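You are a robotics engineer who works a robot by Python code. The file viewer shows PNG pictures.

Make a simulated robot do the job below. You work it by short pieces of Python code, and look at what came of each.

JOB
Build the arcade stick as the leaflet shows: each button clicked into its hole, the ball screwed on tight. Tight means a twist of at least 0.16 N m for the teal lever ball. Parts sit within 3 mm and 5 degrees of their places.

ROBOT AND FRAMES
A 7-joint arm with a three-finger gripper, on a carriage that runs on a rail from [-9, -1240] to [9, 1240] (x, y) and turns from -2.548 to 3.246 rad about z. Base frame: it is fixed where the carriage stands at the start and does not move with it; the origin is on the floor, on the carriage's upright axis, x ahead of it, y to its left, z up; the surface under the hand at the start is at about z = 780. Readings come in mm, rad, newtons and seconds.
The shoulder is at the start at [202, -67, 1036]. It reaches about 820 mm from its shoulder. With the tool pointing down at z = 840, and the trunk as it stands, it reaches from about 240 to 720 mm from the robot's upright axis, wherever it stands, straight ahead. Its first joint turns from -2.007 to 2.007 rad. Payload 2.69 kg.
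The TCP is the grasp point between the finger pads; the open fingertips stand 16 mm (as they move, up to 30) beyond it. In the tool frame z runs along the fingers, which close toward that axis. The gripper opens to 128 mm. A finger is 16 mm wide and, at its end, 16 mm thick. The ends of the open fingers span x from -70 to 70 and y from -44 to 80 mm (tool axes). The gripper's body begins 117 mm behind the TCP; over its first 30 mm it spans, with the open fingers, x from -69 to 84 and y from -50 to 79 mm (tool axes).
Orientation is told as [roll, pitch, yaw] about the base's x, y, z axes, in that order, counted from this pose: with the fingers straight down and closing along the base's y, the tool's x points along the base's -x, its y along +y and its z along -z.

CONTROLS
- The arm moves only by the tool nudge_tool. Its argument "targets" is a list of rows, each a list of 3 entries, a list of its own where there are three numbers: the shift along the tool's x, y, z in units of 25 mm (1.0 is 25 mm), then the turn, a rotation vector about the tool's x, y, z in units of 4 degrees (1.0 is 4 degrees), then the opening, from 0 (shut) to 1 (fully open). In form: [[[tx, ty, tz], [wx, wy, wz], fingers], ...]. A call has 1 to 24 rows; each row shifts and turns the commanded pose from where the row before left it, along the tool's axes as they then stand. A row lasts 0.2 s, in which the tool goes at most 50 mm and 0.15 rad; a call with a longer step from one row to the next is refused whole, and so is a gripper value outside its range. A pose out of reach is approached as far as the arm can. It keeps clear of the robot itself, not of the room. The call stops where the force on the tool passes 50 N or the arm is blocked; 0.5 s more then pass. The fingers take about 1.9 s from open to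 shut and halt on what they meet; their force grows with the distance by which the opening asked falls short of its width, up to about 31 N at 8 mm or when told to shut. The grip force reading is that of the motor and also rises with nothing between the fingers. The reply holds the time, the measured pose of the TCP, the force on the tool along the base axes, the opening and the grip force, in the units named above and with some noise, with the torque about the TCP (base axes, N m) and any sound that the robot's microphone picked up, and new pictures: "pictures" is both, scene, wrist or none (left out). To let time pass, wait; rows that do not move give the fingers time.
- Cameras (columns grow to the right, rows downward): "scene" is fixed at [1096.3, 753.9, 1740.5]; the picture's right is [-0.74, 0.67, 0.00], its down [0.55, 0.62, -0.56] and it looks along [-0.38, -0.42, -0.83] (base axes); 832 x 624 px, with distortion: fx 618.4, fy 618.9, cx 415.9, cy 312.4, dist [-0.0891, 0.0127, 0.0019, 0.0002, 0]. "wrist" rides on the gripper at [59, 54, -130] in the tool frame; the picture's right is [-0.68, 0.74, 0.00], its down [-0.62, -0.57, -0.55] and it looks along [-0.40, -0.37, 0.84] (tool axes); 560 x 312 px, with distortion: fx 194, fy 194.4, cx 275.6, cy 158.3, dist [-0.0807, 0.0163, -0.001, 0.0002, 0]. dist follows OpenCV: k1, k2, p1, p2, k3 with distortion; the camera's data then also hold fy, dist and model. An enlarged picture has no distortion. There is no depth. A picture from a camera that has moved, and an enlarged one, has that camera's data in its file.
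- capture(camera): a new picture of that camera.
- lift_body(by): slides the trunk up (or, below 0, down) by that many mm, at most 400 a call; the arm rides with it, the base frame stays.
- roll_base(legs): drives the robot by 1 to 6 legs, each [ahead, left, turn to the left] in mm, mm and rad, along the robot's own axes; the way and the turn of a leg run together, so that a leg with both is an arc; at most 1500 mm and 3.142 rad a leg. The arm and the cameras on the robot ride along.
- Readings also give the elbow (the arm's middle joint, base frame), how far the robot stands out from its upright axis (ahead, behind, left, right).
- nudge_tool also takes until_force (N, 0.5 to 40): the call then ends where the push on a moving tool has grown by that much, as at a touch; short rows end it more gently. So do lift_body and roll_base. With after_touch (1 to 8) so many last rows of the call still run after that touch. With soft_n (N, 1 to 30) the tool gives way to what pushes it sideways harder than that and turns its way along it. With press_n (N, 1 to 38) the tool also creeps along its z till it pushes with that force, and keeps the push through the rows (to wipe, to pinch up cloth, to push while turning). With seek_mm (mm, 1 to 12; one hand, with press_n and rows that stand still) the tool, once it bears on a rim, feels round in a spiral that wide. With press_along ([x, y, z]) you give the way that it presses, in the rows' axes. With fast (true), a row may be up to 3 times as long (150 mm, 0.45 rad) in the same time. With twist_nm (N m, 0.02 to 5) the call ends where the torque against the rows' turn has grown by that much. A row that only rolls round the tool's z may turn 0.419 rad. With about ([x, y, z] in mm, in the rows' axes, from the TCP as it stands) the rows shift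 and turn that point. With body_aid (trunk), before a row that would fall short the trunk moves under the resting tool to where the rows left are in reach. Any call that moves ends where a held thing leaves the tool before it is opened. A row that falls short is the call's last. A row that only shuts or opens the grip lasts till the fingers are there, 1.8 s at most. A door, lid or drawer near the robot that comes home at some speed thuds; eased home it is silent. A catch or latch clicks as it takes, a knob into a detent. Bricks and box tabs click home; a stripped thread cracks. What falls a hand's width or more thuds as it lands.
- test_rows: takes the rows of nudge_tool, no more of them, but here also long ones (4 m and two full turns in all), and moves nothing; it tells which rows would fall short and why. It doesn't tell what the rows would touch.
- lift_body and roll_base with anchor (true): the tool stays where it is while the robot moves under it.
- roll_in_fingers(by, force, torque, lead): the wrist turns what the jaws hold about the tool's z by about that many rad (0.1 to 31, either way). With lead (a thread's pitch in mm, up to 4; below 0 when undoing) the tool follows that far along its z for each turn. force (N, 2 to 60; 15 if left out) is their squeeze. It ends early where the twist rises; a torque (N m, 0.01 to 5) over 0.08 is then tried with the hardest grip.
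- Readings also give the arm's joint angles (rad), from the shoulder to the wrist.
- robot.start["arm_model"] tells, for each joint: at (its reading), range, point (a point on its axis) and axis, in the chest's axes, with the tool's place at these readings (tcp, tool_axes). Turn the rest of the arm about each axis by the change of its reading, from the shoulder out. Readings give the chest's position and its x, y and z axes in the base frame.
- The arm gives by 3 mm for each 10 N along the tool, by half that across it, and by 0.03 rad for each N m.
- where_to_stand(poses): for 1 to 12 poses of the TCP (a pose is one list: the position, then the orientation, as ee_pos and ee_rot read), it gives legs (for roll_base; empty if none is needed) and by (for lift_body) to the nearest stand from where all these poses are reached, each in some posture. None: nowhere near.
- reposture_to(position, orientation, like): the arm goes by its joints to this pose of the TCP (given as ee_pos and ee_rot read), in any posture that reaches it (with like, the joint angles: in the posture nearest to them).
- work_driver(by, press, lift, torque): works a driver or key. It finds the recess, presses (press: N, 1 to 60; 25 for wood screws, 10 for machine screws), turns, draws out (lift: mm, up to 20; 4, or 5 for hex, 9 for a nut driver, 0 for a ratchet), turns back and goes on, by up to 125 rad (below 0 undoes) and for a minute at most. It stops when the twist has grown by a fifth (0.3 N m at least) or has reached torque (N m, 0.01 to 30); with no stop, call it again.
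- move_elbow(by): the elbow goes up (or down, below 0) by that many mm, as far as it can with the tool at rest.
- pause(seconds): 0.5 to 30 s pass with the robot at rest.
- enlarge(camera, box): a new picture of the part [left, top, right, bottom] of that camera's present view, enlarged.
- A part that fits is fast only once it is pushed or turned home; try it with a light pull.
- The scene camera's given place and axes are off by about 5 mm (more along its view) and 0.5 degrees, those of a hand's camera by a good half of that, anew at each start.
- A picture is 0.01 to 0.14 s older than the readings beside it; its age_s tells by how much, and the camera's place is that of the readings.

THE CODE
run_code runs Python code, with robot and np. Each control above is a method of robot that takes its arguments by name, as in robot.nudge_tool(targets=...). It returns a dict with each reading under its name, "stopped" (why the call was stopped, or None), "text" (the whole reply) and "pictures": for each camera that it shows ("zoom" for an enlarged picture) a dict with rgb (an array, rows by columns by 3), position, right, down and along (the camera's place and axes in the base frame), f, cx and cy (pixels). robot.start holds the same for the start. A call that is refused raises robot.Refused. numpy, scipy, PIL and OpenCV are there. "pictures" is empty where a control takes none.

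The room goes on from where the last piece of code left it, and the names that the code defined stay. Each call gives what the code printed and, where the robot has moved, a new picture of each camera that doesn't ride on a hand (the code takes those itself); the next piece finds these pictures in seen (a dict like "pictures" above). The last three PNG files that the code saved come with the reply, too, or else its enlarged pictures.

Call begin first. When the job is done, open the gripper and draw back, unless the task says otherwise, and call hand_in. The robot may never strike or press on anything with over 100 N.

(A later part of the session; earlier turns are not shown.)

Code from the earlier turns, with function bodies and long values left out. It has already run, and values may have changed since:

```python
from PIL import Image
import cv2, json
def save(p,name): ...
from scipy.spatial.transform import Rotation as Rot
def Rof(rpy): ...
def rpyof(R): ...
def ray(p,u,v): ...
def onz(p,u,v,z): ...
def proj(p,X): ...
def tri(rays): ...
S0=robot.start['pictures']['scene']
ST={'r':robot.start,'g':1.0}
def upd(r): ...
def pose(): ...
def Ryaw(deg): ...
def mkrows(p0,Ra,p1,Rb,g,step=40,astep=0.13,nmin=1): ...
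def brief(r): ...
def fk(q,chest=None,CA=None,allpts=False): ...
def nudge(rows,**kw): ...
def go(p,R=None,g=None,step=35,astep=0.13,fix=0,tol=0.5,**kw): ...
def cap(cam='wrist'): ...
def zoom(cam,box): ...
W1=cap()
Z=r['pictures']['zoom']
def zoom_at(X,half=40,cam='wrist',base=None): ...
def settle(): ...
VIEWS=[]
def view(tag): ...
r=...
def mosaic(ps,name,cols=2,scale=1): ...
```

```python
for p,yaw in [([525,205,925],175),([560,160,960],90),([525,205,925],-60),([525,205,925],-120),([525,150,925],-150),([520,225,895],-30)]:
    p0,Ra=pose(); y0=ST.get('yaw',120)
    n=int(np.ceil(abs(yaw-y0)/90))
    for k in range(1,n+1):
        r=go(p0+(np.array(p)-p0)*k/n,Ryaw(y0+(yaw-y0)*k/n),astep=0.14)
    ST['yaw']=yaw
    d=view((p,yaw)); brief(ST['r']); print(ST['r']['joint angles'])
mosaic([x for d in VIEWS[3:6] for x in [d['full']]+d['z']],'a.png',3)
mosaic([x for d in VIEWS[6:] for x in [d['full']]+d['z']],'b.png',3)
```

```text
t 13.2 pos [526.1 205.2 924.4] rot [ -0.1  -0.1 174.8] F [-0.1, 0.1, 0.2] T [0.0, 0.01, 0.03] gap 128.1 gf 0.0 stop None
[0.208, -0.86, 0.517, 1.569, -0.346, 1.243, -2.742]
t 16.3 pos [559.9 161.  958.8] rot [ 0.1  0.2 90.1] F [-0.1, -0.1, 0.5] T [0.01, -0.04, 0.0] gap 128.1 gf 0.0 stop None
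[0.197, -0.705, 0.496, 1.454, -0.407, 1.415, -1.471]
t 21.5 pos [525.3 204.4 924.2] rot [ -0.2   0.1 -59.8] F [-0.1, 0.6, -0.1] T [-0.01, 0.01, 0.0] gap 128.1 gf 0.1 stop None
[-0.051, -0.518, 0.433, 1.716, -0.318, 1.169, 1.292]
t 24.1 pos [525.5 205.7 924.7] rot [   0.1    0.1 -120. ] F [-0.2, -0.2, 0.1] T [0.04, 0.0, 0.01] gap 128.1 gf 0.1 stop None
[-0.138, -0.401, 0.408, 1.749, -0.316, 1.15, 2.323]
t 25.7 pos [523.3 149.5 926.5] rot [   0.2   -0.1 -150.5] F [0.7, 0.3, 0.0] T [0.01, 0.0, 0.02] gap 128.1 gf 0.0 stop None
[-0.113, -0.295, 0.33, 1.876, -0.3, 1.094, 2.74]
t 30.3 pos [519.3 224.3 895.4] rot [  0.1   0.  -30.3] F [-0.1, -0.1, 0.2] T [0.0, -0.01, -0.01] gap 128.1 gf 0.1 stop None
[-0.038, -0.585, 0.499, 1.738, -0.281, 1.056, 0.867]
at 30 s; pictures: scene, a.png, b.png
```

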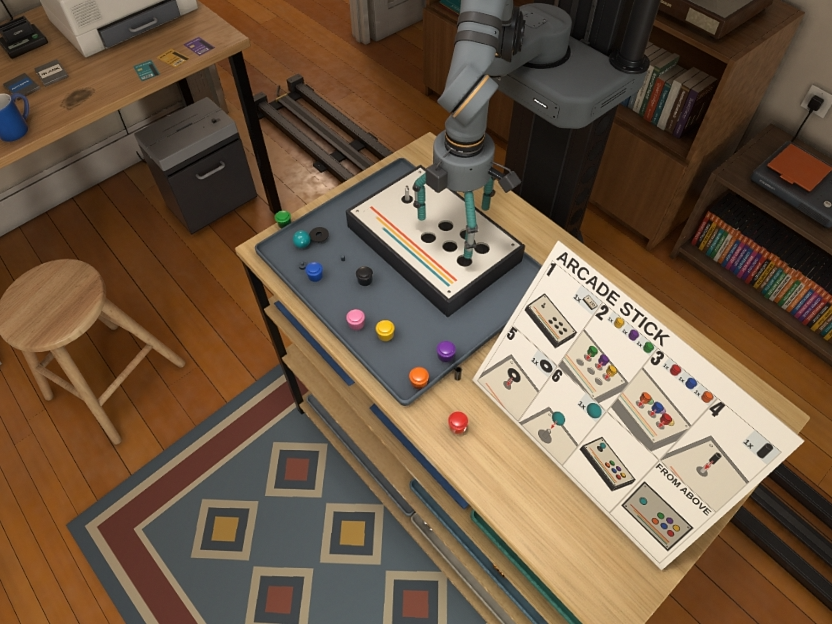

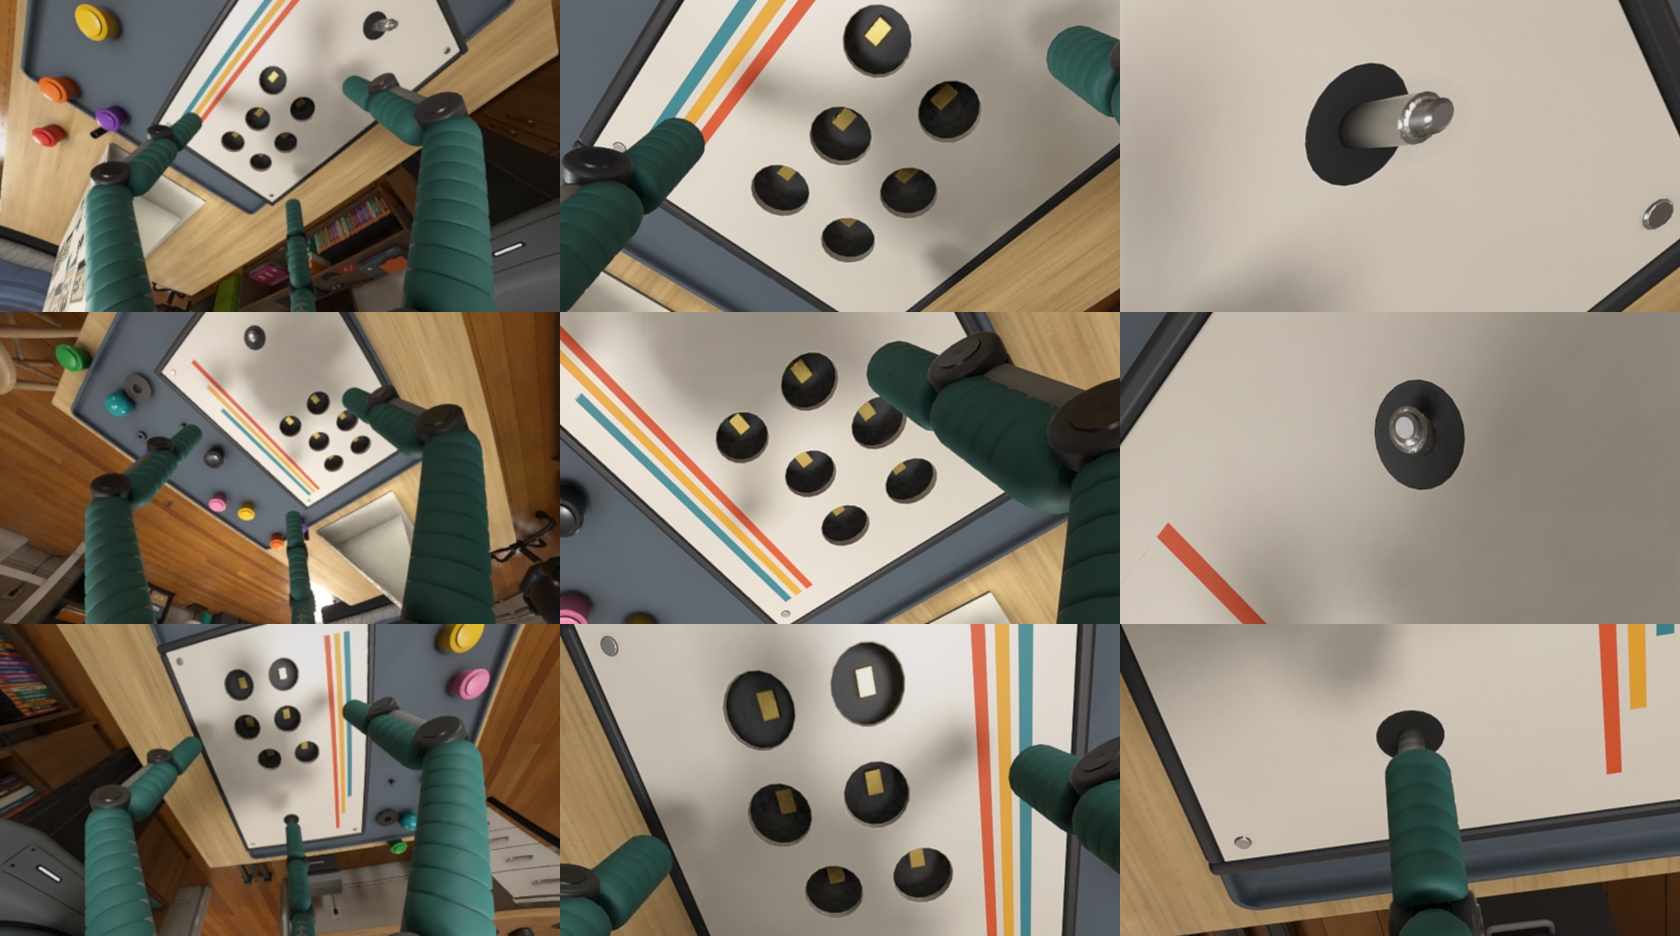

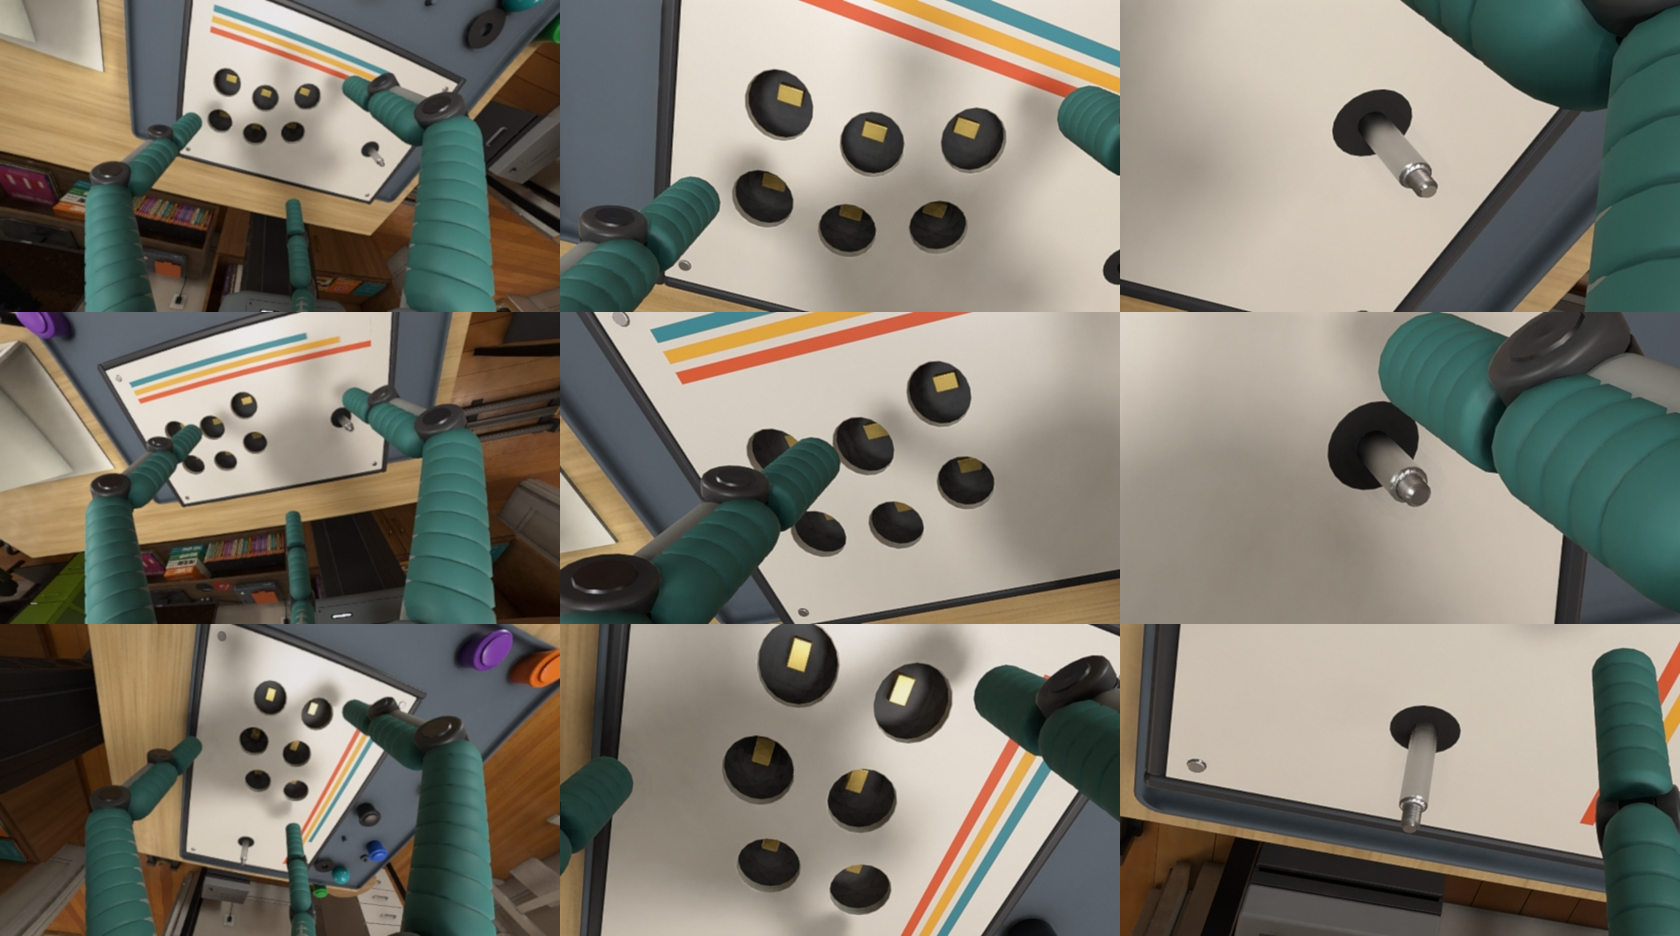

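```python
from scipy.optimize import least_squares
from scipy.ndimage import map_coordinates, gaussian_filter
CAL={'w':np.zeros(6),'s':np.zeros(6)}
def corr(p,c):
    M=np.array([p['right'],p['down'],p['along']],float).T
    U,_,Vt=np.linalg.svd(M);M=U@Vt
    q=dict(p); q['position']=np.array(p['position'])+M@c[:3]
    M2=M@Rot.from_rotvec(np.radians(c[3:6])).as_matrix()
    q['right'],q['down'],q['along']=M2.T
    return q
def rays(p,uv):
    uv=np.asarray(uv,float).reshape(-1,2)
    fx=p['f']; fy=p.get('fy',fx)
    if p.get('dist') is not None:
        K=np.array([[fx,0,p['cx']],[0,fy,p['cy']],[0,0,1.]])
        xy=cv2.undistortPointsIter(uv[:,None,:],K,np.array(p['dist'],float),None,None,(3,100,1e-9))[:,0]
    else: xy=np.c_[(uv[:,0]-p['cx'])/fx,(uv[:,1]-p['cy'])/fy]
    d=np.outer(xy[:,0],p['right'])+np.outer(xy[:,1],p['down'])+np.array(p['along'])
    return np.array(p['position'],float),d/np.linalg.norm(d,axis=1)[:,None]
def onzs(p,uv,z):
    o,d=rays(p,uv); return o+d*((z-o[2])/d[:,2])[:,None]
def circ(c,r,n=60):
    a=np.linspace(0,2*np.pi,n,endpoint=False); return np.array(c)+r*np.c_[np.cos(a),np.sin(a),0*a]
def rim_pts(p,c,r,span=4.0,n=60):
    rgb=np.asarray(p['rgb'],float); G=rgb.mean(2); H,W=G.shape
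    rs=np.linspace(r+span,r-span,81); out=[]
    for a in np.linspace(0,2*np.pi,n,endpoint=False):
        X=np.array(c)+np.outer(rs,[np.cos(a),np.sin(a),0]); uv=proj(p,X)
        if uv.min()<2 or uv[:,0].max()>W-3 or uv[:,1].max()>H-3: continue
        g=map_coordinates(G,[uv[:,1],uv[:,0]],order=1)
        col=np.array([map_coordinates(rgb[...,k],[uv[:,1],uv[:,0]],order=1) for k in range(3)])
        if g[:5].mean()<100 or (col[1]-col[0]).max()>8: continue
        dg=-np.gradient(gaussian_filter(g,1.5)); th=max(dg.max()*0.3,1.0)
        idx=[i for i in range(2,79) if dg[i]>=dg[i-1] and dg[i]>dg[i+1] and dg[i]>th]
        if not idx: continue
        i=idx[0]; off=0.5*(dg[i-1]-dg[i+1])/(dg[i-1]-2*dg[i]+dg[i+1])
        out.append(uv[i]+off*(uv[i+1]-uv[i-1])/2)
    return np.array(out).reshape(-1,2)
# rough start from blobs
p0=VIEWS[0]['z'][0];p1=VIEWS[6]['z'][0];p2=VIEWS[3]['z'][0]
names=['green','purple','yellow','orange','blue','red']
a=[(174,203),(218,114),(303,45),(236,264),(282,188),(363,131)]
b=[(378,226),(287,230),(203,196),(413,139),(312,143),(219,103)]
c=[(389,111),(348,192),(288,240),(317,40),(281,135),(220,189)]
H0=[]
for i in range(6):
    X,e=tri([ray(p0,*a[i]),ray(p1,*b[i]),ray(p2,*c[i])]); print(names[i],X,np.round(e,1)); H0.append(X)
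H0=np.array(H0)
X,e=tri([ray(VIEWS[0]['z'][1],321,124),ray(VIEWS[6]['z'][1],252,122),ray(VIEWS[3]['z'][1],237,124)]);print(X,e); D0=X
```

```text
green [509.26 180.52 843.59] [2.5 1.7 2.1]
purple [493.65 224.34 843.97] [2.7 1.8 2. ]
yellow [497.87 268.24 843.4 ] [2.5 2.4 2.6]
orange [554.98 180.1  843.06] [2.6 1.5 2.3]
blue [539.11 224.01 842.78] [2.7 1.9 2.3]
red [543.48 267.86 842.5 ] [2.2 2.  1.9]
[518.66  78.22 846.68] [1.931985587388772, 1.1254073578482753, 2.139772002003101]
at 30 s; pictures: none, as the robot has not moved
```

```python
x=np.r_[np.zeros(6),H0[:,:2].ravel(),843.3,15.0,D0[:2],843.5,12.]
def unpack(x): return x[:6],x[6:18].reshape(6,2),x[18],x[19],x[20:22],x[22],x[23]
for it in range(3):
    c,Hh,zp,rh,Dc,zd,rd=unpack(x); obs=[]
    for vi,d in enumerate(VIEWS):
        p=d['z'][0]; q=corr(p,c)
        for i in range(6):
            uv=rim_pts(q,[*Hh[i],zp],rh,span=5 if it==0 else 2.8)
            if len(uv)>25: obs.append((vi,p,i,uv))
        p=d['z'][1]; q=corr(p,c)
        uv=rim_pts(q,[*Dc,zd],rd,span=5 if it==0 else 2.5)
        if len(uv)>25: obs.append((vi,p,6,uv))
    def res(x,split=False):
        c,Hh,zp,rh,Dc,zd,rd=unpack(x); o=[]
        for vi,p,i,uv in obs:
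            q=corr(p,c)
            if i<6: X=onzs(q,uv,zp); o.append(np.linalg.norm(X[:,:2]-Hh[i],axis=1)-rh)
            else: X=onzs(q,uv,zd); o.append(np.linalg.norm(X[:,:2]-Dc,axis=1)-rd)
        if split: return o
        return np.r_[np.concatenate(o),c[:3]/3*0.5,c[3:]/0.3*0.5]
    s=least_squares(res,x,loss='soft_l1',f_scale=0.3); x=s.x
    print(it,len(obs),np.std(s.fun),np.median(abs(s.fun)),unpack(x))
c,Hh,zp,rh,Dc,zd,rd=unpack(x)
def fitcirc(P,r=None):
    f=(lambda v:np.linalg.norm(P[:,:2]-v[:2],axis=1)-(v[2] if r is None else r))
    s=least_squares(f,[*P[:,:2].mean(0),10.],loss='soft_l1',f_scale=0.2); return s.x,np.median(abs(s.fun))
for vi in range(len(VIEWS)):
    dd=[]
    for v,p,i,uv in obs:
        if v==vi:
            cc,_=fitcirc(onzs(corr(p,c),uv,zp if i<6 else zd)); dd.append(np.r_[cc[:2]-(Hh[i] if i<6 else Dc),cc[2]-(rh if i<6 else rd)])
    print(VIEWS[vi]['tag'],np.mean(dd,0),np.std(dd,0))
```

```text
0 62 0.6919477408179924 0.41801676537853627 (array([ -2.33, -28.72,  44.06,   0.19,  -0.01,   0.08]), array([[508.97, 181.3 ],
       [493.43, 225.53],
       [497.79, 269.46],
       [555.04, 180.79],
       [539.47, 225.06],
       [543.89, 269.08]]), np.float64(789.1288750056201), np.float64(14.851548309346295), array([517.63,  77.08]), np.float64(789.7607806715164), np.float64(11.88323848079749))
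1 62 0.621748562123865 0.41078604865271906 (array([ -2.26, -28.68,  43.9 ,   0.19,  -0.02,   0.06]), array([[508.96, 181.29],
       [493.41, 225.54],
       [497.77, 269.51],
       [555.03, 180.79],
       [539.46, 225.06],
       [543.89, 269.11]]), np.float64(789.1871622895989), np.float64(14.868352328861782), array([517.63,  77.02]), np.float64(789.8334846688563), np.float64(11.90670066592807))
2 62 0.6211214054943693 0.41180622676800027 (array([ -2.25, -28.52,  43.68,   0.2 ,  -0.03,   0.07]), array([[508.96, 181.29],
       [493.41, 225.54],
       [497.78, 269.51],
       [555.03, 180.79],
       [539.46, 225.06],
       [543.9 , 269.11]]), np.float64(789.4561484976024), np.float64(14.868140795371096), array([517.62,  77.02]), np.float64(790.0875586719851), np.float64(11.903450946543343))
([525, 205, 925], 0) [ 0.2  -0.87  0.05] [0.15 0.17 0.03]
([525, 205, 925], 60) [-0.01 -0.15  0.05] [0.04 0.06 0.03]
([525, 205, 925], 120) [0.65 0.15 0.02] [0.04 0.05 0.03]
([525, 205, 925], 175) [-0.9   0.49  0.04] [0.1  0.19 0.03]
([560, 160, 960], 90) [-0.47 -0.13 -0.01] [0.15 0.1  0.03]
([525, 205, 925], -60) [ 1.24  0.52 -0.06] [0.16 0.33 0.03]
([525, 205, 925], -120) [-0.48 -0.46  0.01] [0.13 0.11 0.02]
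([525, 150, 925], -150) [0.39 0.08 0.02] [0.16 0.11 0.07]
([520, 225, 895], -30) [-0.35  0.78  0.06] [0.08 0.12 0.02]
at 30 s; pictures: none, as the robot has not moved
```

```python
pT=VIEWS[0]['full']; Mc=np.array([pT['right'],pT['down'],pT['along']]).T; Rt=pT['tool'][1]
CAMR=Rt.T@Mc; CAMP=Rt.T@(pT['position']-pT['tool'][0]); print(CAMR,CAMP)
tz_cam=CAMR.T@np.array([0,0,1.])
x[:3]=0;x[18]=843.3;x[22]=844
def res2(x): return np.r_[res(x),100*(x[:3]@tz_cam)]
x=least_squares(res2,x,loss='soft_l1',f_scale=1.0).x; print(unpack(x)); CAL['w']=x[:6].copy()
c,Hh,zp,rh,Dc,zd,rd=unpack(x); print('tool-frame offset',CAMR@c[:3])
go([560,150,960],Ryaw(0)); ST['yaw']=0
ims=[];ims2=[]
for g in (0.5,0.27,0.1,0.0):
    r=nudge([[[0,0,0],[0,0,0],g]]); settle(); brief(ST['r'])
    w=cap(); ims.append(zoom('wrist',[170,70,400,230])); ims2.append(zoom_at(pose()[0]+[0,0,20],52,'scene'))
mosaic(ims,'a.png'); mosaic(ims2,'b.png'); FING=ims;FINGS=ims2
```

```text
[[-0.68 -0.62 -0.4 ]
 [ 0.74 -0.57 -0.37]
 [ 0.   -0.55  0.84]] [  59.15   52.76 -132.4 ]
(array([-2.77,  0.52,  0.34,  0.31,  0.11,  0.01]), array([[508.97, 181.33],
       [493.36, 225.46],
       [497.66, 269.38],
       [554.97, 180.92],
       [539.34, 225.08],
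       [543.68, 269.05]]), np.float64(841.7825391383573), np.float64(14.839765905827033), array([517.89,  77.12]), np.float64(842.2000981069019), np.float64(11.919461858658066))
tool-frame offset [ 1.42 -2.47  0.  ]
t 33.3 pos [560.1 149.8 959.1] rot [0.5 0.1 0. ] F [0.3, 0.0, 0.3] T [0.03, 0.0, 0.0] gap 63.8 gf 0.0 stop None
t 34.6 pos [560.1 149.8 959.1] rot [0.5 0.1 0. ] F [0.0, 0.2, 0.6] T [0.03, 0.01, -0.01] gap 35.0 gf 0.1 stop None
t 35.9 pos [560.1 149.8 959.1] rot [0.5 0.1 0. ] F [-0.2, -0.3, 0.2] T [0.0, 0.03, -0.04] gap 12.8 gf 0.1 stop None
t 37.0 pos [560.1 149.8 959.1] rot [0.5 0.1 0. ] F [-0.1, 0.1, -0.4] T [0.0, 0.0, 0.02] gap 2.3 gf 30.6 stop None
at 37 s; pictures: scene, a.png, b.png
```

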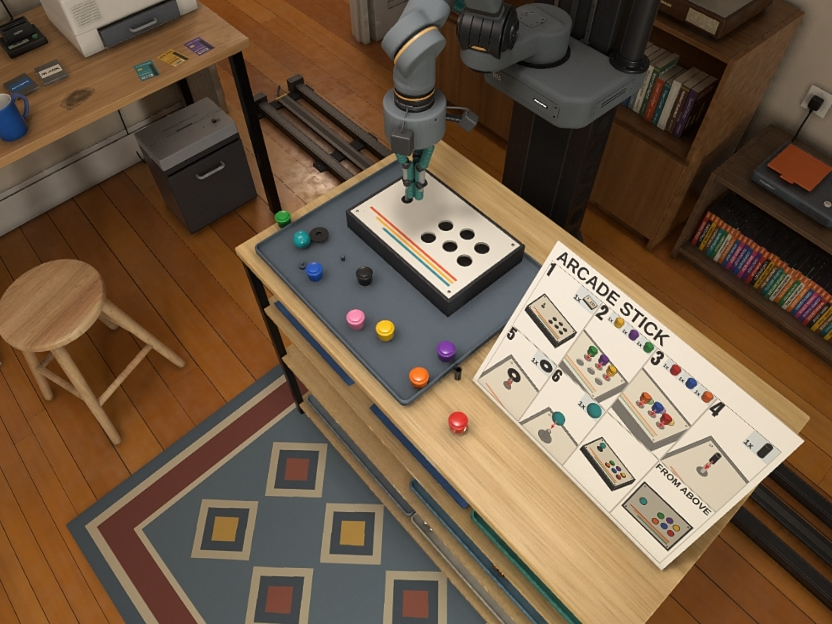

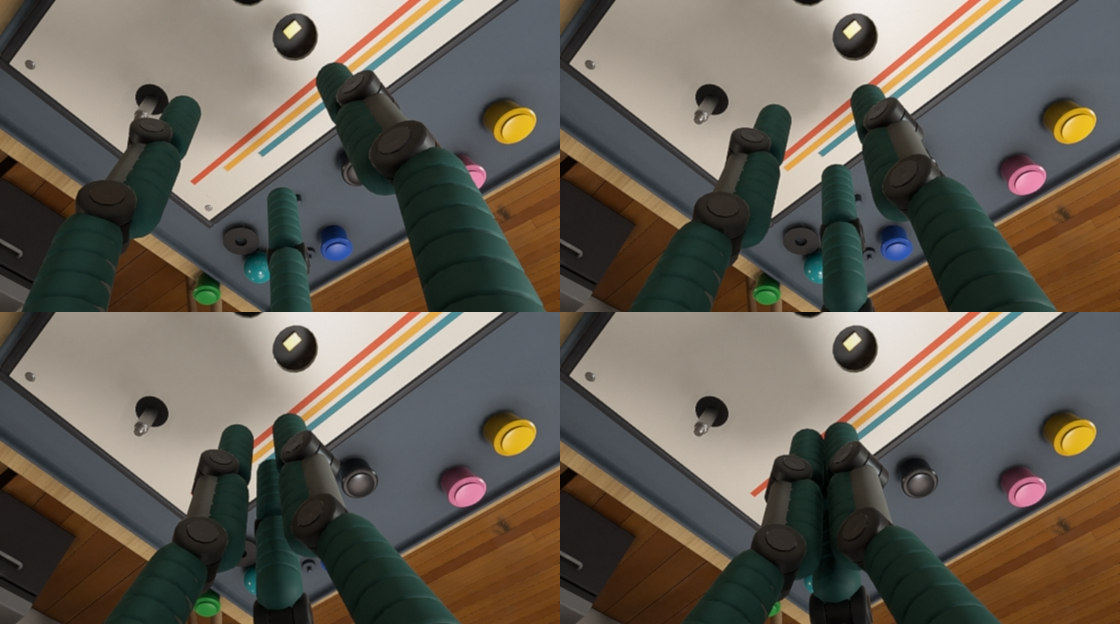

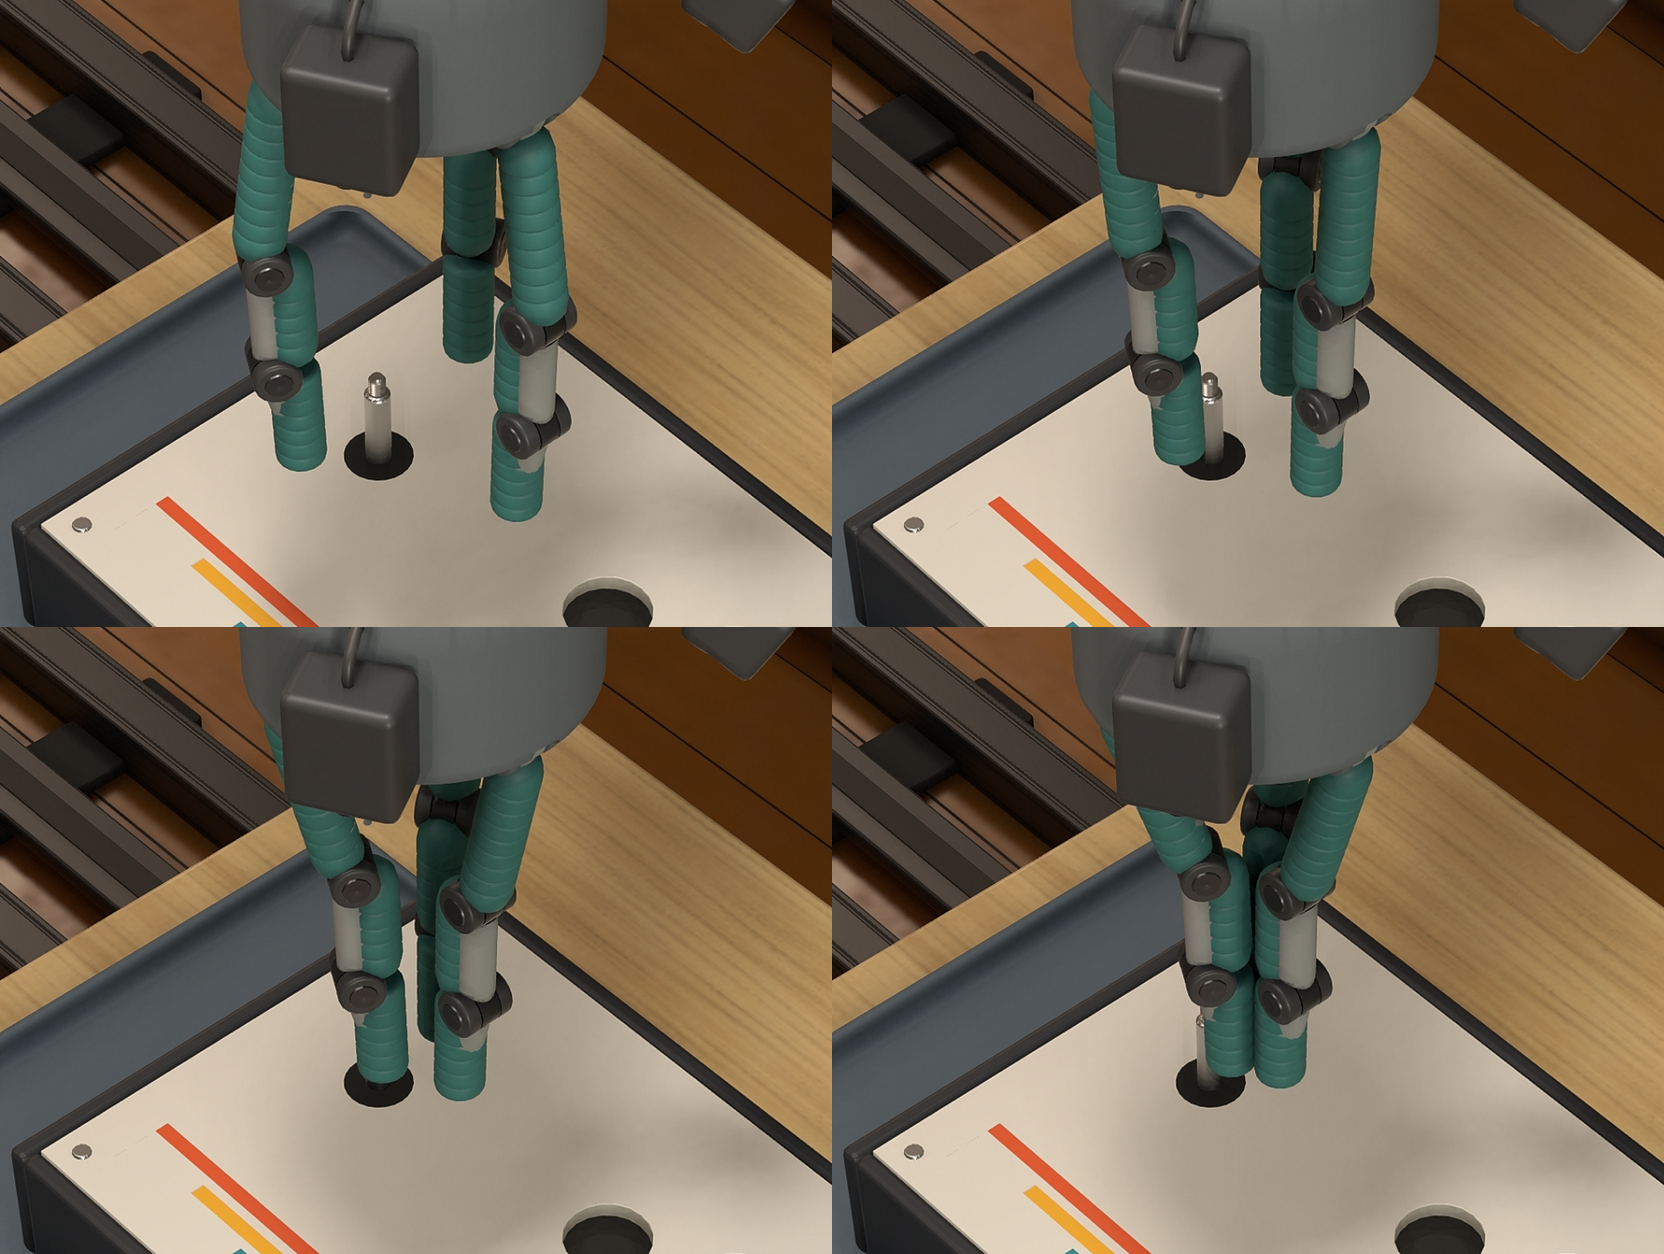

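```python
def grip(g,n=1):
    r=nudge([[[0,0,0],[0,0,0],g]]*n); return r
def rel(d,g=None,step=30,**kw):
    p0,Ra=pose()
    return nudge(mkrows(p0,Ra,p0+np.array(d,float),Ra,ST['g'] if g is None else g,step),**kw)
def touch(dz,f=2.5,step=1.0,**kw):
    out=None
    while dz>1e-6:
        d=min(dz,24*step); p0,Ra=pose()
        out=robot.nudge_tool(targets=mkrows(p0,Ra,p0+[0,0,-d],Ra,ST['g'],step*1.0001),until_force=f,**kw); upd(out); dz-=d
        if out['stopped']: break
    return out
grip(0.27)
go([570,125,885],Ryaw(0),fix=1); brief(ST['r'])
r=touch(20); print(r['text'])
brief(settle())
```

```text
t 39.4 pos [569.9 123.1 885.9] rot [0.2 0.1 0. ] F [-0.7, 0.1, 0.7] T [-0.01, -0.01, -0.04] gap 33.9 gf 0.1 stop None
t: 43.9
ee_pos: [569.5, 125.6, 871.5]
ee_rot: [0.003, 0.001, 0.0]
ft_force: [-1.4, 0.6, -0.2]
ft_torque: [-0.02, 0.03, 0.0]
finger_gap: 33.9
grip_force: 0.0
joint angles: [0.154, -0.552, 0.581, 1.709, -0.262, 0.995, 0.129]
elbow: [387.7, 47.8, 1276.6]
joints allow a turn about the tool's z of: [2.967, -3.142]
trunk travel left (down, up): [-673.0, 317.0]
robot x, y, heading: [-1.8, 0.9, -0.001]
stands out: [640.0, 219.0, 1451.0, 1451.0]
chest position: [0.4, -0.5, 1054.6]
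chest axes: [[1.0, 0.0, 0.0001], [0.0, 1.0, 0.0], [-0.0001, 0.0, 1.0]]
stopped in row 20: the force on the tool changed by as much as was asked; the commanded pose now lies on the row's line, as far along as the tool got
t 44.4 pos [569.6 125.5 871.5] rot [0.2 0.1 0. ] F [0.1, 0.9, -0.2] T [0.0, -0.01, -0.02] gap 33.9 gf 0.1 stop None
at 44 s; pictures: scene
```

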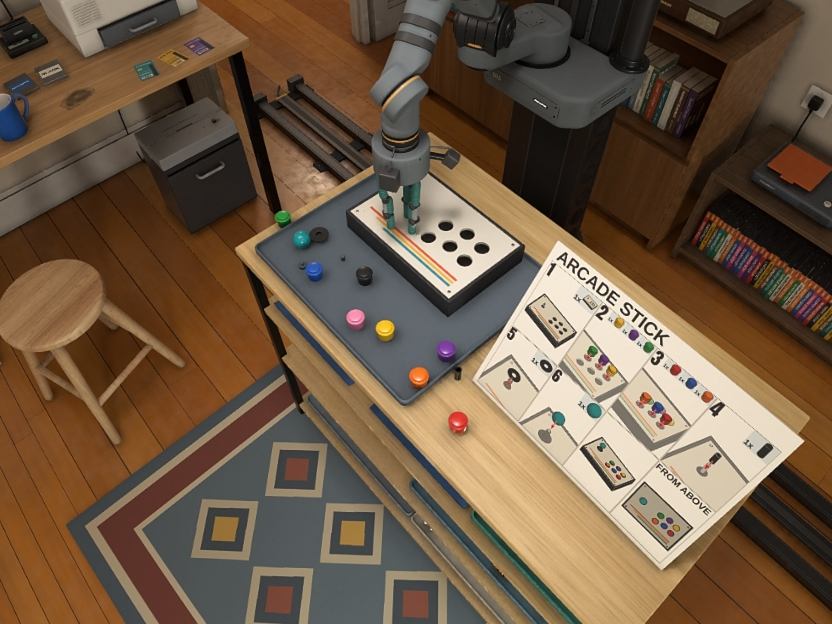

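```python
r=touch(3,f=5,step=0.3); brief(r); brief(settle())
for g in (0.1,0.03):
    rel([0,0,6]); grip(g); brief(ST['r'])
    r=touch(14,f=4,step=0.6); brief(r); brief(settle())
r=rel([0,0,60]); brief(r)
```

```text
t 46.2 pos [569.4 125.5 871.5] rot [0.2 0.1 0. ] F [-0.2, -0.2, 1.2] T [-0.01, -0.02, 0.0] gap 33.9 gf 0.1 stop stopped in row 6: the force on the tool changed by as much as was asked; the commanded pose now lies on the row's line, as far along as the tool got
t 46.7 pos [569.5 125.5 871.5] rot [0.2 0.1 0. ] F [0.1, 0.8, -0.4] T [0.02, 0.02, -0.01] gap 33.9 gf 0.1 stop None
t 47.9 pos [570.  126.8 874.9] rot [0.2 0.1 0. ] F [-0.3, 0.9, 0.2] T [-0.02, 0.03, 0.01] gap 13.2 gf 0.4 stop None
t 51.8 pos [570.3 125.6 868.1] rot [0.2 0.1 0. ] F [-0.5, -0.2, 0.8] T [-0.03, -0.01, 0.0] gap 13.2 gf 0.1 stop stopped in row 17: the force on the tool changed by as much as was asked; the commanded pose now lies on the row's line, as far along as the tool got
t 52.3 pos [570.5 125.6 868.1] rot [0.2 0.1 0. ] F [-0.3, 0.4, 0.3] T [0.02, 0.0, 0.01] gap 13.2 gf 0.0 stop None
t 53.3 pos [571.1 125.5 873.5] rot [0.3 0.1 0. ] F [0.5, 0.0, 0.4] T [-0.01, 0.0, 0.0] gap 4.0 gf 0.1 stop None
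t 57.0 pos [570.5 126.3 867.7] rot [0.2 0.1 0. ] F [0.2, 0.7, 0.2] T [-0.02, 0.05, -0.02] gap 4.0 gf 0.1 stop stopped in row 16: the force on the tool changed by as much as was asked; the commanded pose now lies on the row's line, as far along as the tool got
t 57.5 pos [571.4 125.3 866.9] rot [0.3 0.1 0. ] F [-0.2, 0.1, -0.4] T [-0.02, 0.0, -0.04] gap 4.0 gf 0.0 stop None
t 58.4 pos [570.7 126.1 926.1] rot [ 0.3 -0.1  0. ] F [0.2, 0.8, -0.1] T [0.01, -0.01, 0.02] gap 4.2 gf 0.1 stop None
at 58 s; pictures: scene
```

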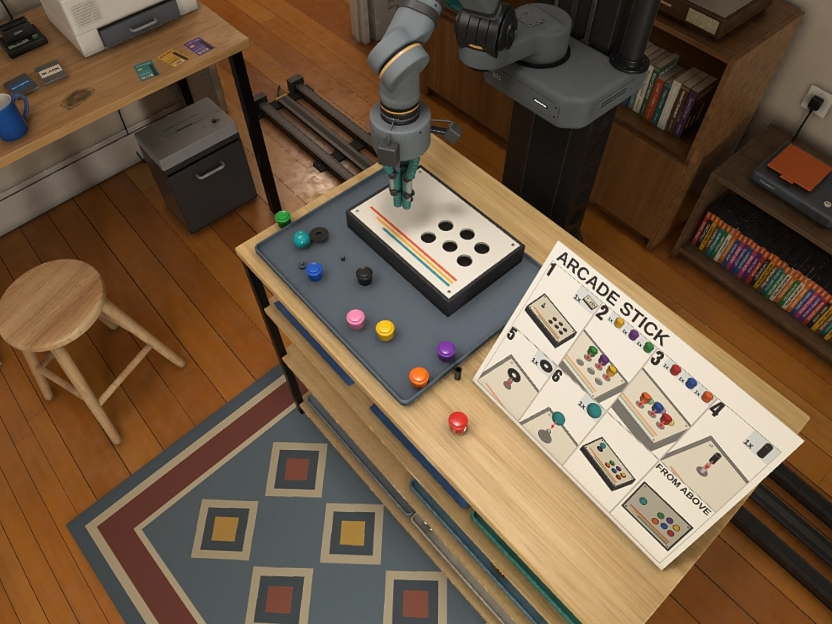

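```python
def turn_go(p,yaw,lean=0,leandir=0,**kw):
    p0,Ra=pose(); y0=ST['yaw']; Rb=Rl(yaw,lean,leandir)
    n=int(max(1,np.ceil(abs(yaw-y0)/90)))
    l0=ST.get('lean',(0,0))
    for k in range(1,n+1):
        f=k/n
        r=go(p0+(np.array(p)-p0)*f,Rl(y0+(yaw-y0)*f,l0[0]+(lean-l0[0])*f,leandir if lean else l0[1]),astep=0.13,**kw)
        if r['stopped']: break
    ST['yaw']=yaw; ST['lean']=(lean,leandir); return r
def Rl(yaw,lean=0,leandir=0):
    a=np.radians(leandir); ax=np.array([np.sin(a),-np.cos(a),0])
    return Rot.from_rotvec(ax*np.radians(lean)).as_matrix()@Ryaw(yaw)
print(Rl(0,10,0)[:,2])
grip(1.0)
PV=[]
def look(pts,half=28):
    settle(); w=cap(); d={'full':w,'r':ST['r']}
    for n,X in pts.items(): d[n]=zoom_at(X,half,base=corr(w,CAL['w']))
    PV.append(d); return d
pts={'green':[717,-82,805],'ball':[720,0,805],'blue':[755,80,810]}
out=[]
for p,yaw in [([680,-30,905],0),([690,-20,905],90),([690,-20,905],-90)]:
    r=turn_go(p,yaw); brief(r); d=look(pts); out+= [d['full'],d['green'],d['ball']]
mosaic(out,'a.png',3)
```

```text
[ 0.17  0.   -0.98]
t 61.9 pos [682.2 -28.9 906.7] rot [-0.1 -0.1  0. ] F [-0.1, -0.4, 0.4] T [-0.01, 0.01, -0.01] gap 127.7 gf 0.3 stop None
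t 65.5 pos [688.  -20.7 904.8] rot [ 0.1  0.  90.2] F [0.5, -1.7, -0.7] T [0.01, -0.03, 0.01] gap 127.7 gf 0.0 stop None
t 71.9 pos [690.  -20.4 904.2] rot [  0.2   0.  -90. ] F [0.2, -0.5, 0.8] T [-0.03, -0.03, 0.03] gap 127.7 gf 0.1 stop None
at 72 s; pictures: scene, a.png
```

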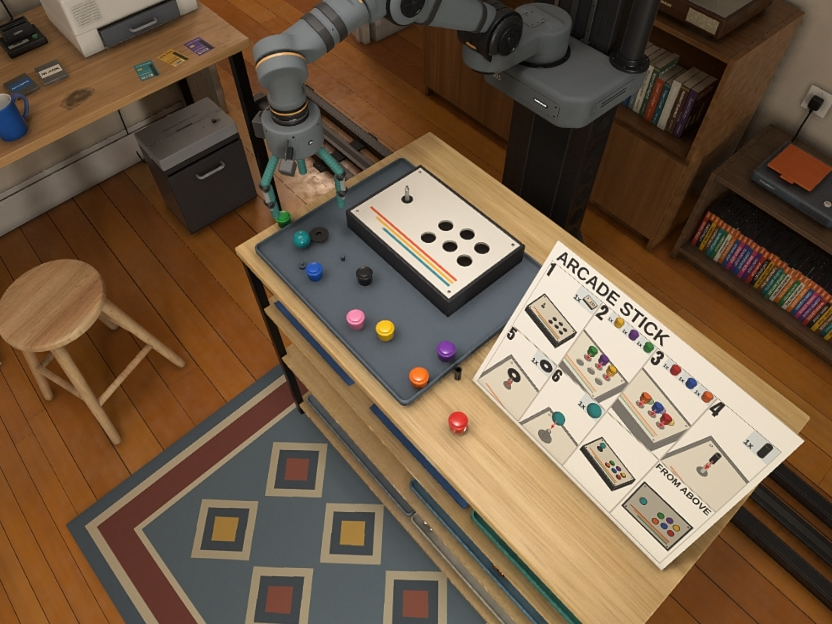

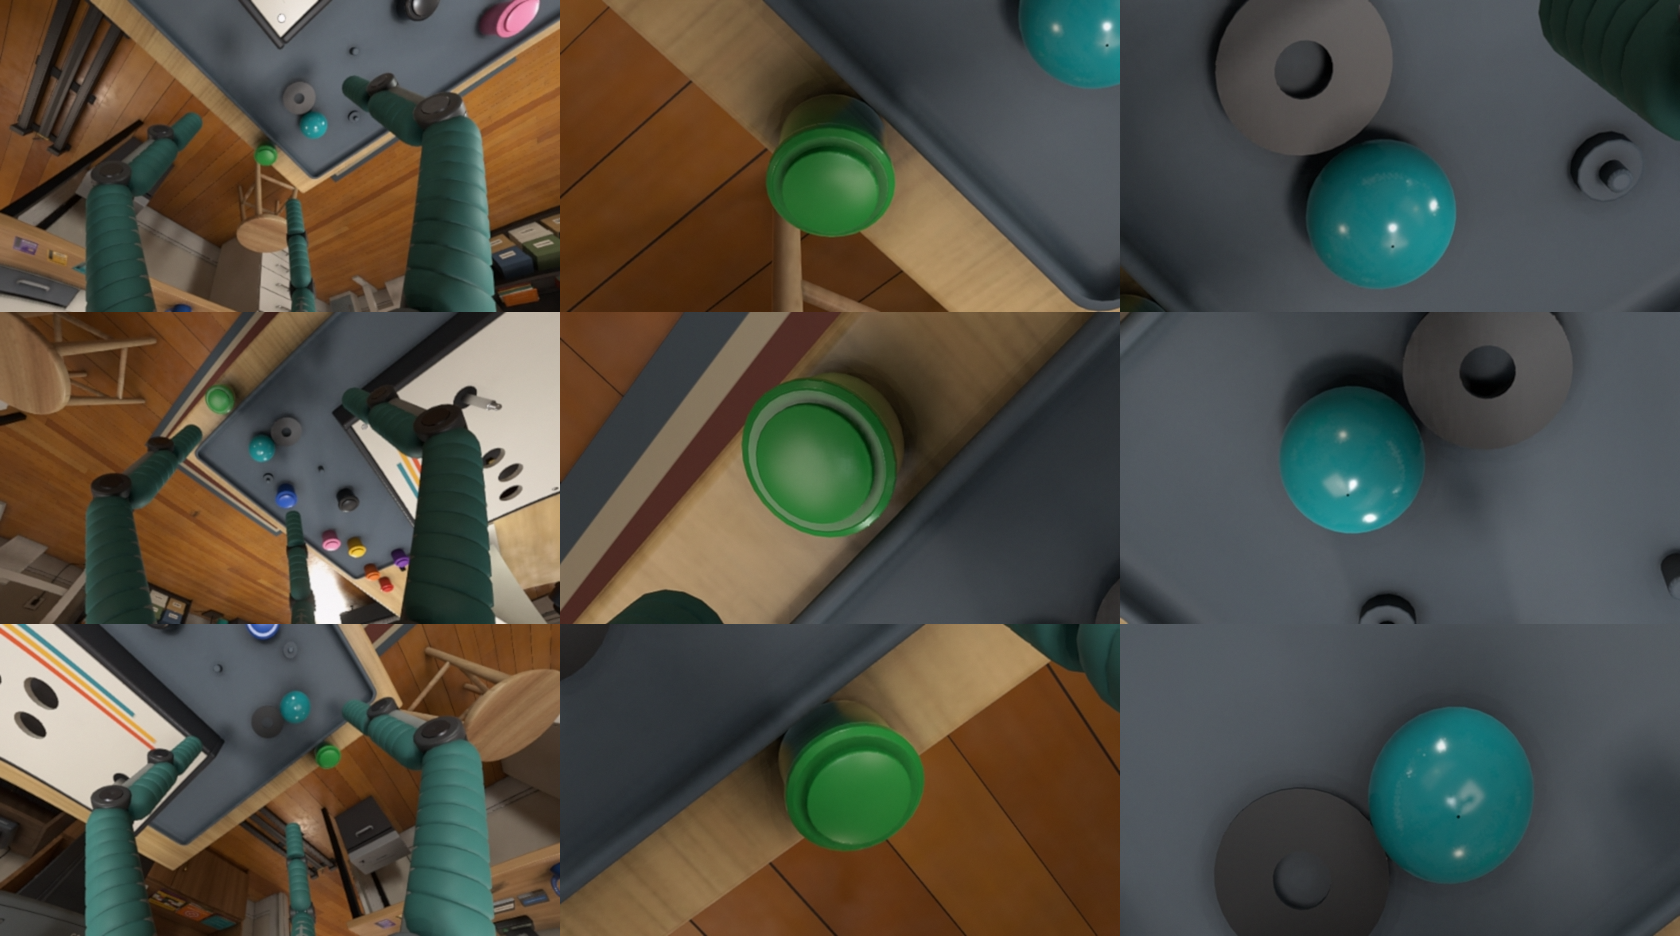

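```python
def WC(p): return corr(p,CAL['w'])
def SC(p): return corr(p,CAL['s'])
def edge_search(p,uv,nrm,span=6,sig=1.2):
    rgb=np.asarray(p['rgb'],float);H,W=rgb.shape[:2]; ts=np.arange(-span,span+.01,0.25); out=[];ok=[];st=[]
    for a,n in zip(uv,nrm):
        P=a+np.outer(ts,n)
        if P.min()<1 or P[:,0].max()>W-2 or P[:,1].max()>H-2: out.append(a);ok.append(False);st.append(0);continue
        col=np.array([gaussian_filter(map_coordinates(rgb[...,k],[P[:,1],P[:,0]],order=1),sig*2) for k in range(3)])
        g=np.linalg.norm(np.gradient(col,axis=1),axis=0); i=np.argmax(g)
        out.append(P[i]);ok.append(2<i<len(ts)-3 and g[i]>0.6);st.append(g[i])
    return np.array(out),np.array(ok)
def normals(uv):
    t=np.roll(uv,-1,0)-np.roll(uv,1,0); t/=np.linalg.norm(t,axis=1)[:,None]; return np.c_[t[:,1],-t[:,0]]
def sphere_outline(p,c,r,n=72):
    o=np.array(p['position']);d=np.array(c)-o;L=np.linalg.norm(d);d/=L
    a=np.cross(d,[0,1,0.3]);a/=np.linalg.norm(a);b=np.cross(d,a);t=np.linspace(0,2*np.pi,n,endpoint=False)
    cc=o+d*(L-r*r/L); rr=r*np.sqrt(1-r*r/L/L)
    return cc+rr*(np.outer(np.cos(t),a)+np.outer(np.sin(t),b))
def fit_curves(pics,model,x0,spans=(10,5,3),prior=None,verbose=True):
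    # model(x,p)-> list of (3D closed curve, mask or None)
    x=np.array(x0,float)
    for sp in spans:
        ob=[]
        for p in pics:
            l=[]
            for C,m in model(x,p):
                uv=proj(p,C);n=normals(uv);e,ok=edge_search(p,uv,n,sp)
                if m is not None: ok&=m
                l.append((e,n,ok))
            ob.append(l)
        def f(x):
            o=[]
            for p,l in zip(pics,ob):
                for (C,m),(e,n,ok) in zip(model(x,p),l): o.append((((proj(p,C)-e)*n).sum(1))[ok])
            if prior is not None: o.append(prior(x))
            return np.concatenate(o)
        s=least_squares(f,x,loss='cauchy',f_scale=1.0); x=s.x
    if verbose: print('fit',x,'n',len(s.fun),'med px',round(np.median(abs(s.fun)),2))
    return x
def overlay(p,curves,scale=1,col=(255,255,0),pts=()):
    im=np.ascontiguousarray(np.asarray(p['rgb']).astype(np.uint8))
    if scale!=1: im=cv2.resize(im,None,fx=scale,fy=scale,interpolation=cv2.INTER_CUBIC)
    else: im=im.copy()
    for C in curves:
        for u,v in (proj(p,C)+0.5)*scale-0.5:
            if np.isfinite(u) and abs(u)<1e4 and abs(v)<1e4: cv2.circle(im,(int(round(u)),int(round(v))),1 if scale>1 else 0,col,-1)
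    return im
bp=[WC(d['ball']) for d in PV]
X,e=tri([ray(bp[0],261,214),ray(bp[1],232,148),ray(bp[2],331,171)]);print(X,e)
xb=fit_curves(bp,lambda x,p:[(sphere_outline(p,x[:3],x[3]),None)],[*X,17.5])
print('dot',tri([ray(bp[0],273,246),ray(bp[1],228,183),ray(bp[2],338,193)]))
X,e=tri([ray(bp[0],184,68),ray(bp[1],368,59),ray(bp[2],182,255)]);print(X,e)
xw=fit_curves(bp,lambda x,p:[(circ(x[:3],x[3]),None),(circ(x[:3],x[4]),None)],[*X,20,6.5])
gp=[WC(d['green']) for d in PV]
X,e=tri([ray(gp[0],271,180),ray(gp[1],259,145),ray(gp[2],295,162)]);print(X,e)
xg=fit_curves(gp,lambda x,p:[(circ(x[:3],x[3]),None)],[*X,16.5])
mosaic([overlay(p,[sphere_outline(p,xb[:3],xb[3]),circ(xw[:3],xw[3]),circ(xw[:3],xw[4])],1) for p in bp]+[overlay(p,[circ(xg[:3],xg[3])],1) for p in gp],'a.png',3)
```

```text
[727.16  -9.47 806.11] [1.0740750094829863, 0.6364499592771622, 0.8006076182546876]
fit [726.67  -9.18 805.15  17.54] n 192 med px 0.58
dot (array([726.71,  -9.59, 824.51]), [1.04428722635822, 0.580305985339434, 0.8092926424283131])
[689.94  -2.2  798.87] [0.9901363279586286, 0.6656802575901303, 0.6892067002550878]
fit [689.6   -1.9  798.22  20.13   6.67] n 243 med px 0.59
[719.66 -88.16 803.76] [1.0367468731332627, 0.6327968959234276, 0.728688170418489]
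fit [719.14 -87.71 805.16  16.67] n 178 med px 1.05
at 72 s; pictures: a.png
```

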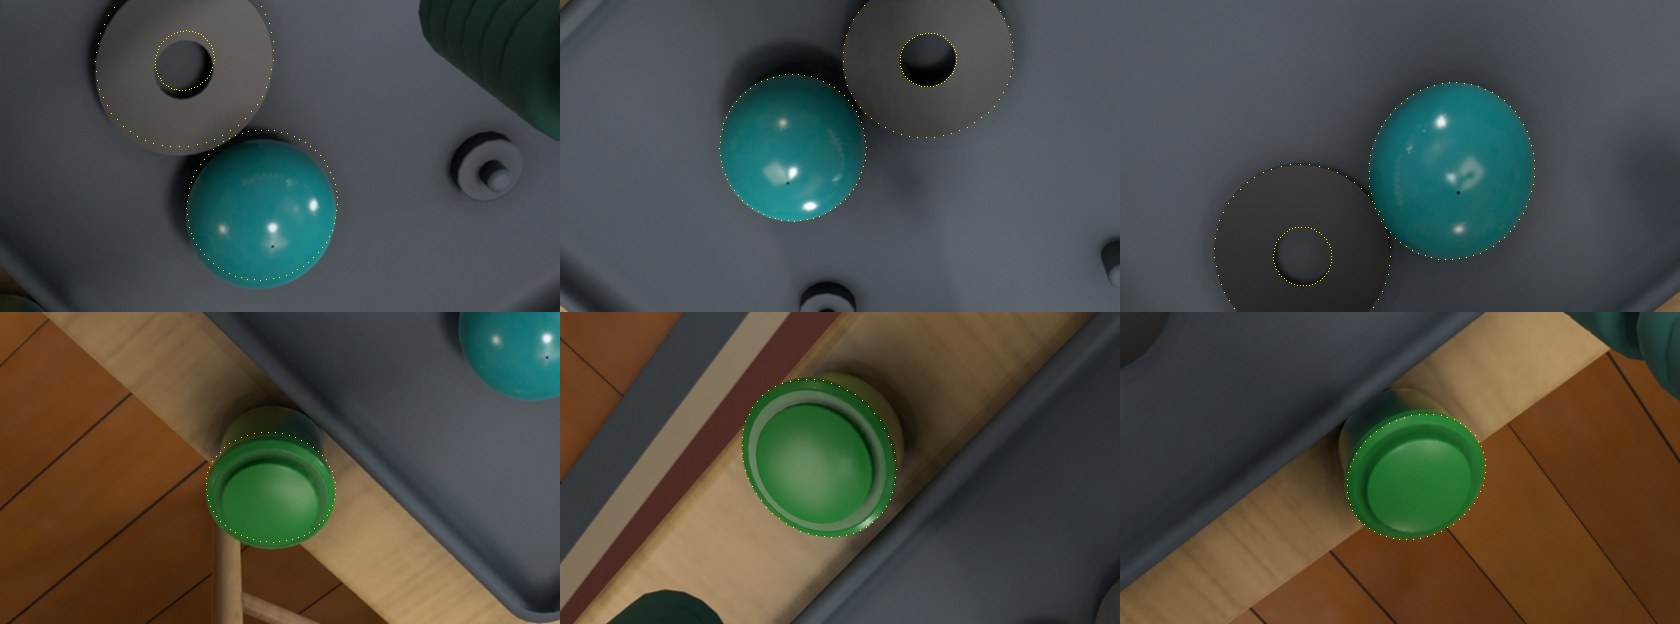

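```python
r=turn_go([520,-60,980],0); brief(r)
SZ={}
for n,X in {'holes':[522,225,842],'shaft':[518,77,850],'ball':[715,-30,805],'yellow':[745,250,805],'orange':[722,385,805],'red':[745,460,800],'blue':[735,100,805]}.items():
    SZ[n]=zoom_at(X,52,'scene',base=S0)
HOLE={n:np.r_[Hh[i],zp] for i,n in enumerate(names)}; SHAFT=np.r_[Dc,zd]
# manual start
def sres(c):
    o=[]
    for n,s in zip(names,[(445,226),(466,234),(481,248),(428,237),(450,246),(464,260)]): o.append(proj(corr(S0,c),HOLE[n])[0]-s)
    o.append(proj(corr(S0,c),xb[:3])[0]-(301.5,239.5)); o.append(proj(corr(S0,c),xw[:3])[0]-(319,234.5))
    return np.r_[np.ravel(o),c[:3]/8*0.5,c[3:]/0.5*0.5]
s=least_squares(sres,np.zeros(6)); print(s.x,s.fun); CAL['s']=s.x
mosaic([overlay(SC(SZ['holes']),[circ(HOLE[n],rh) for n in names]),overlay(SC(SZ['ball']),[sphere_outline(SC(SZ['ball']),xb[:3],xb[3]),circ(xw[:3],xw[3]),circ(xg[:3],xg[3])]),overlay(SC(SZ['shaft']),[circ(SHAFT,rd)]),SZ['yellow']],'a.png')
```

```text
t 75.4 pos [520.2 -61.5 980.1] rot [ 0.2 -0.4  0.5] F [0.5, 0.1, 0.0] T [-0.01, 0.0, -0.01] gap 127.7 gf 0.0 stop None
[ -1.18   2.33 -12.05   0.12  -0.08   0.08] [ 0.25 -0.53  0.63  0.03  0.12  0.   -0.09  0.12 -0.55 -0.06 -0.12  0.35 -0.01  0.04 -0.23  0.03 -0.07  0.15 -0.75  0.12 -0.08  0.08]
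at 75 s; pictures: scene, a.png
```

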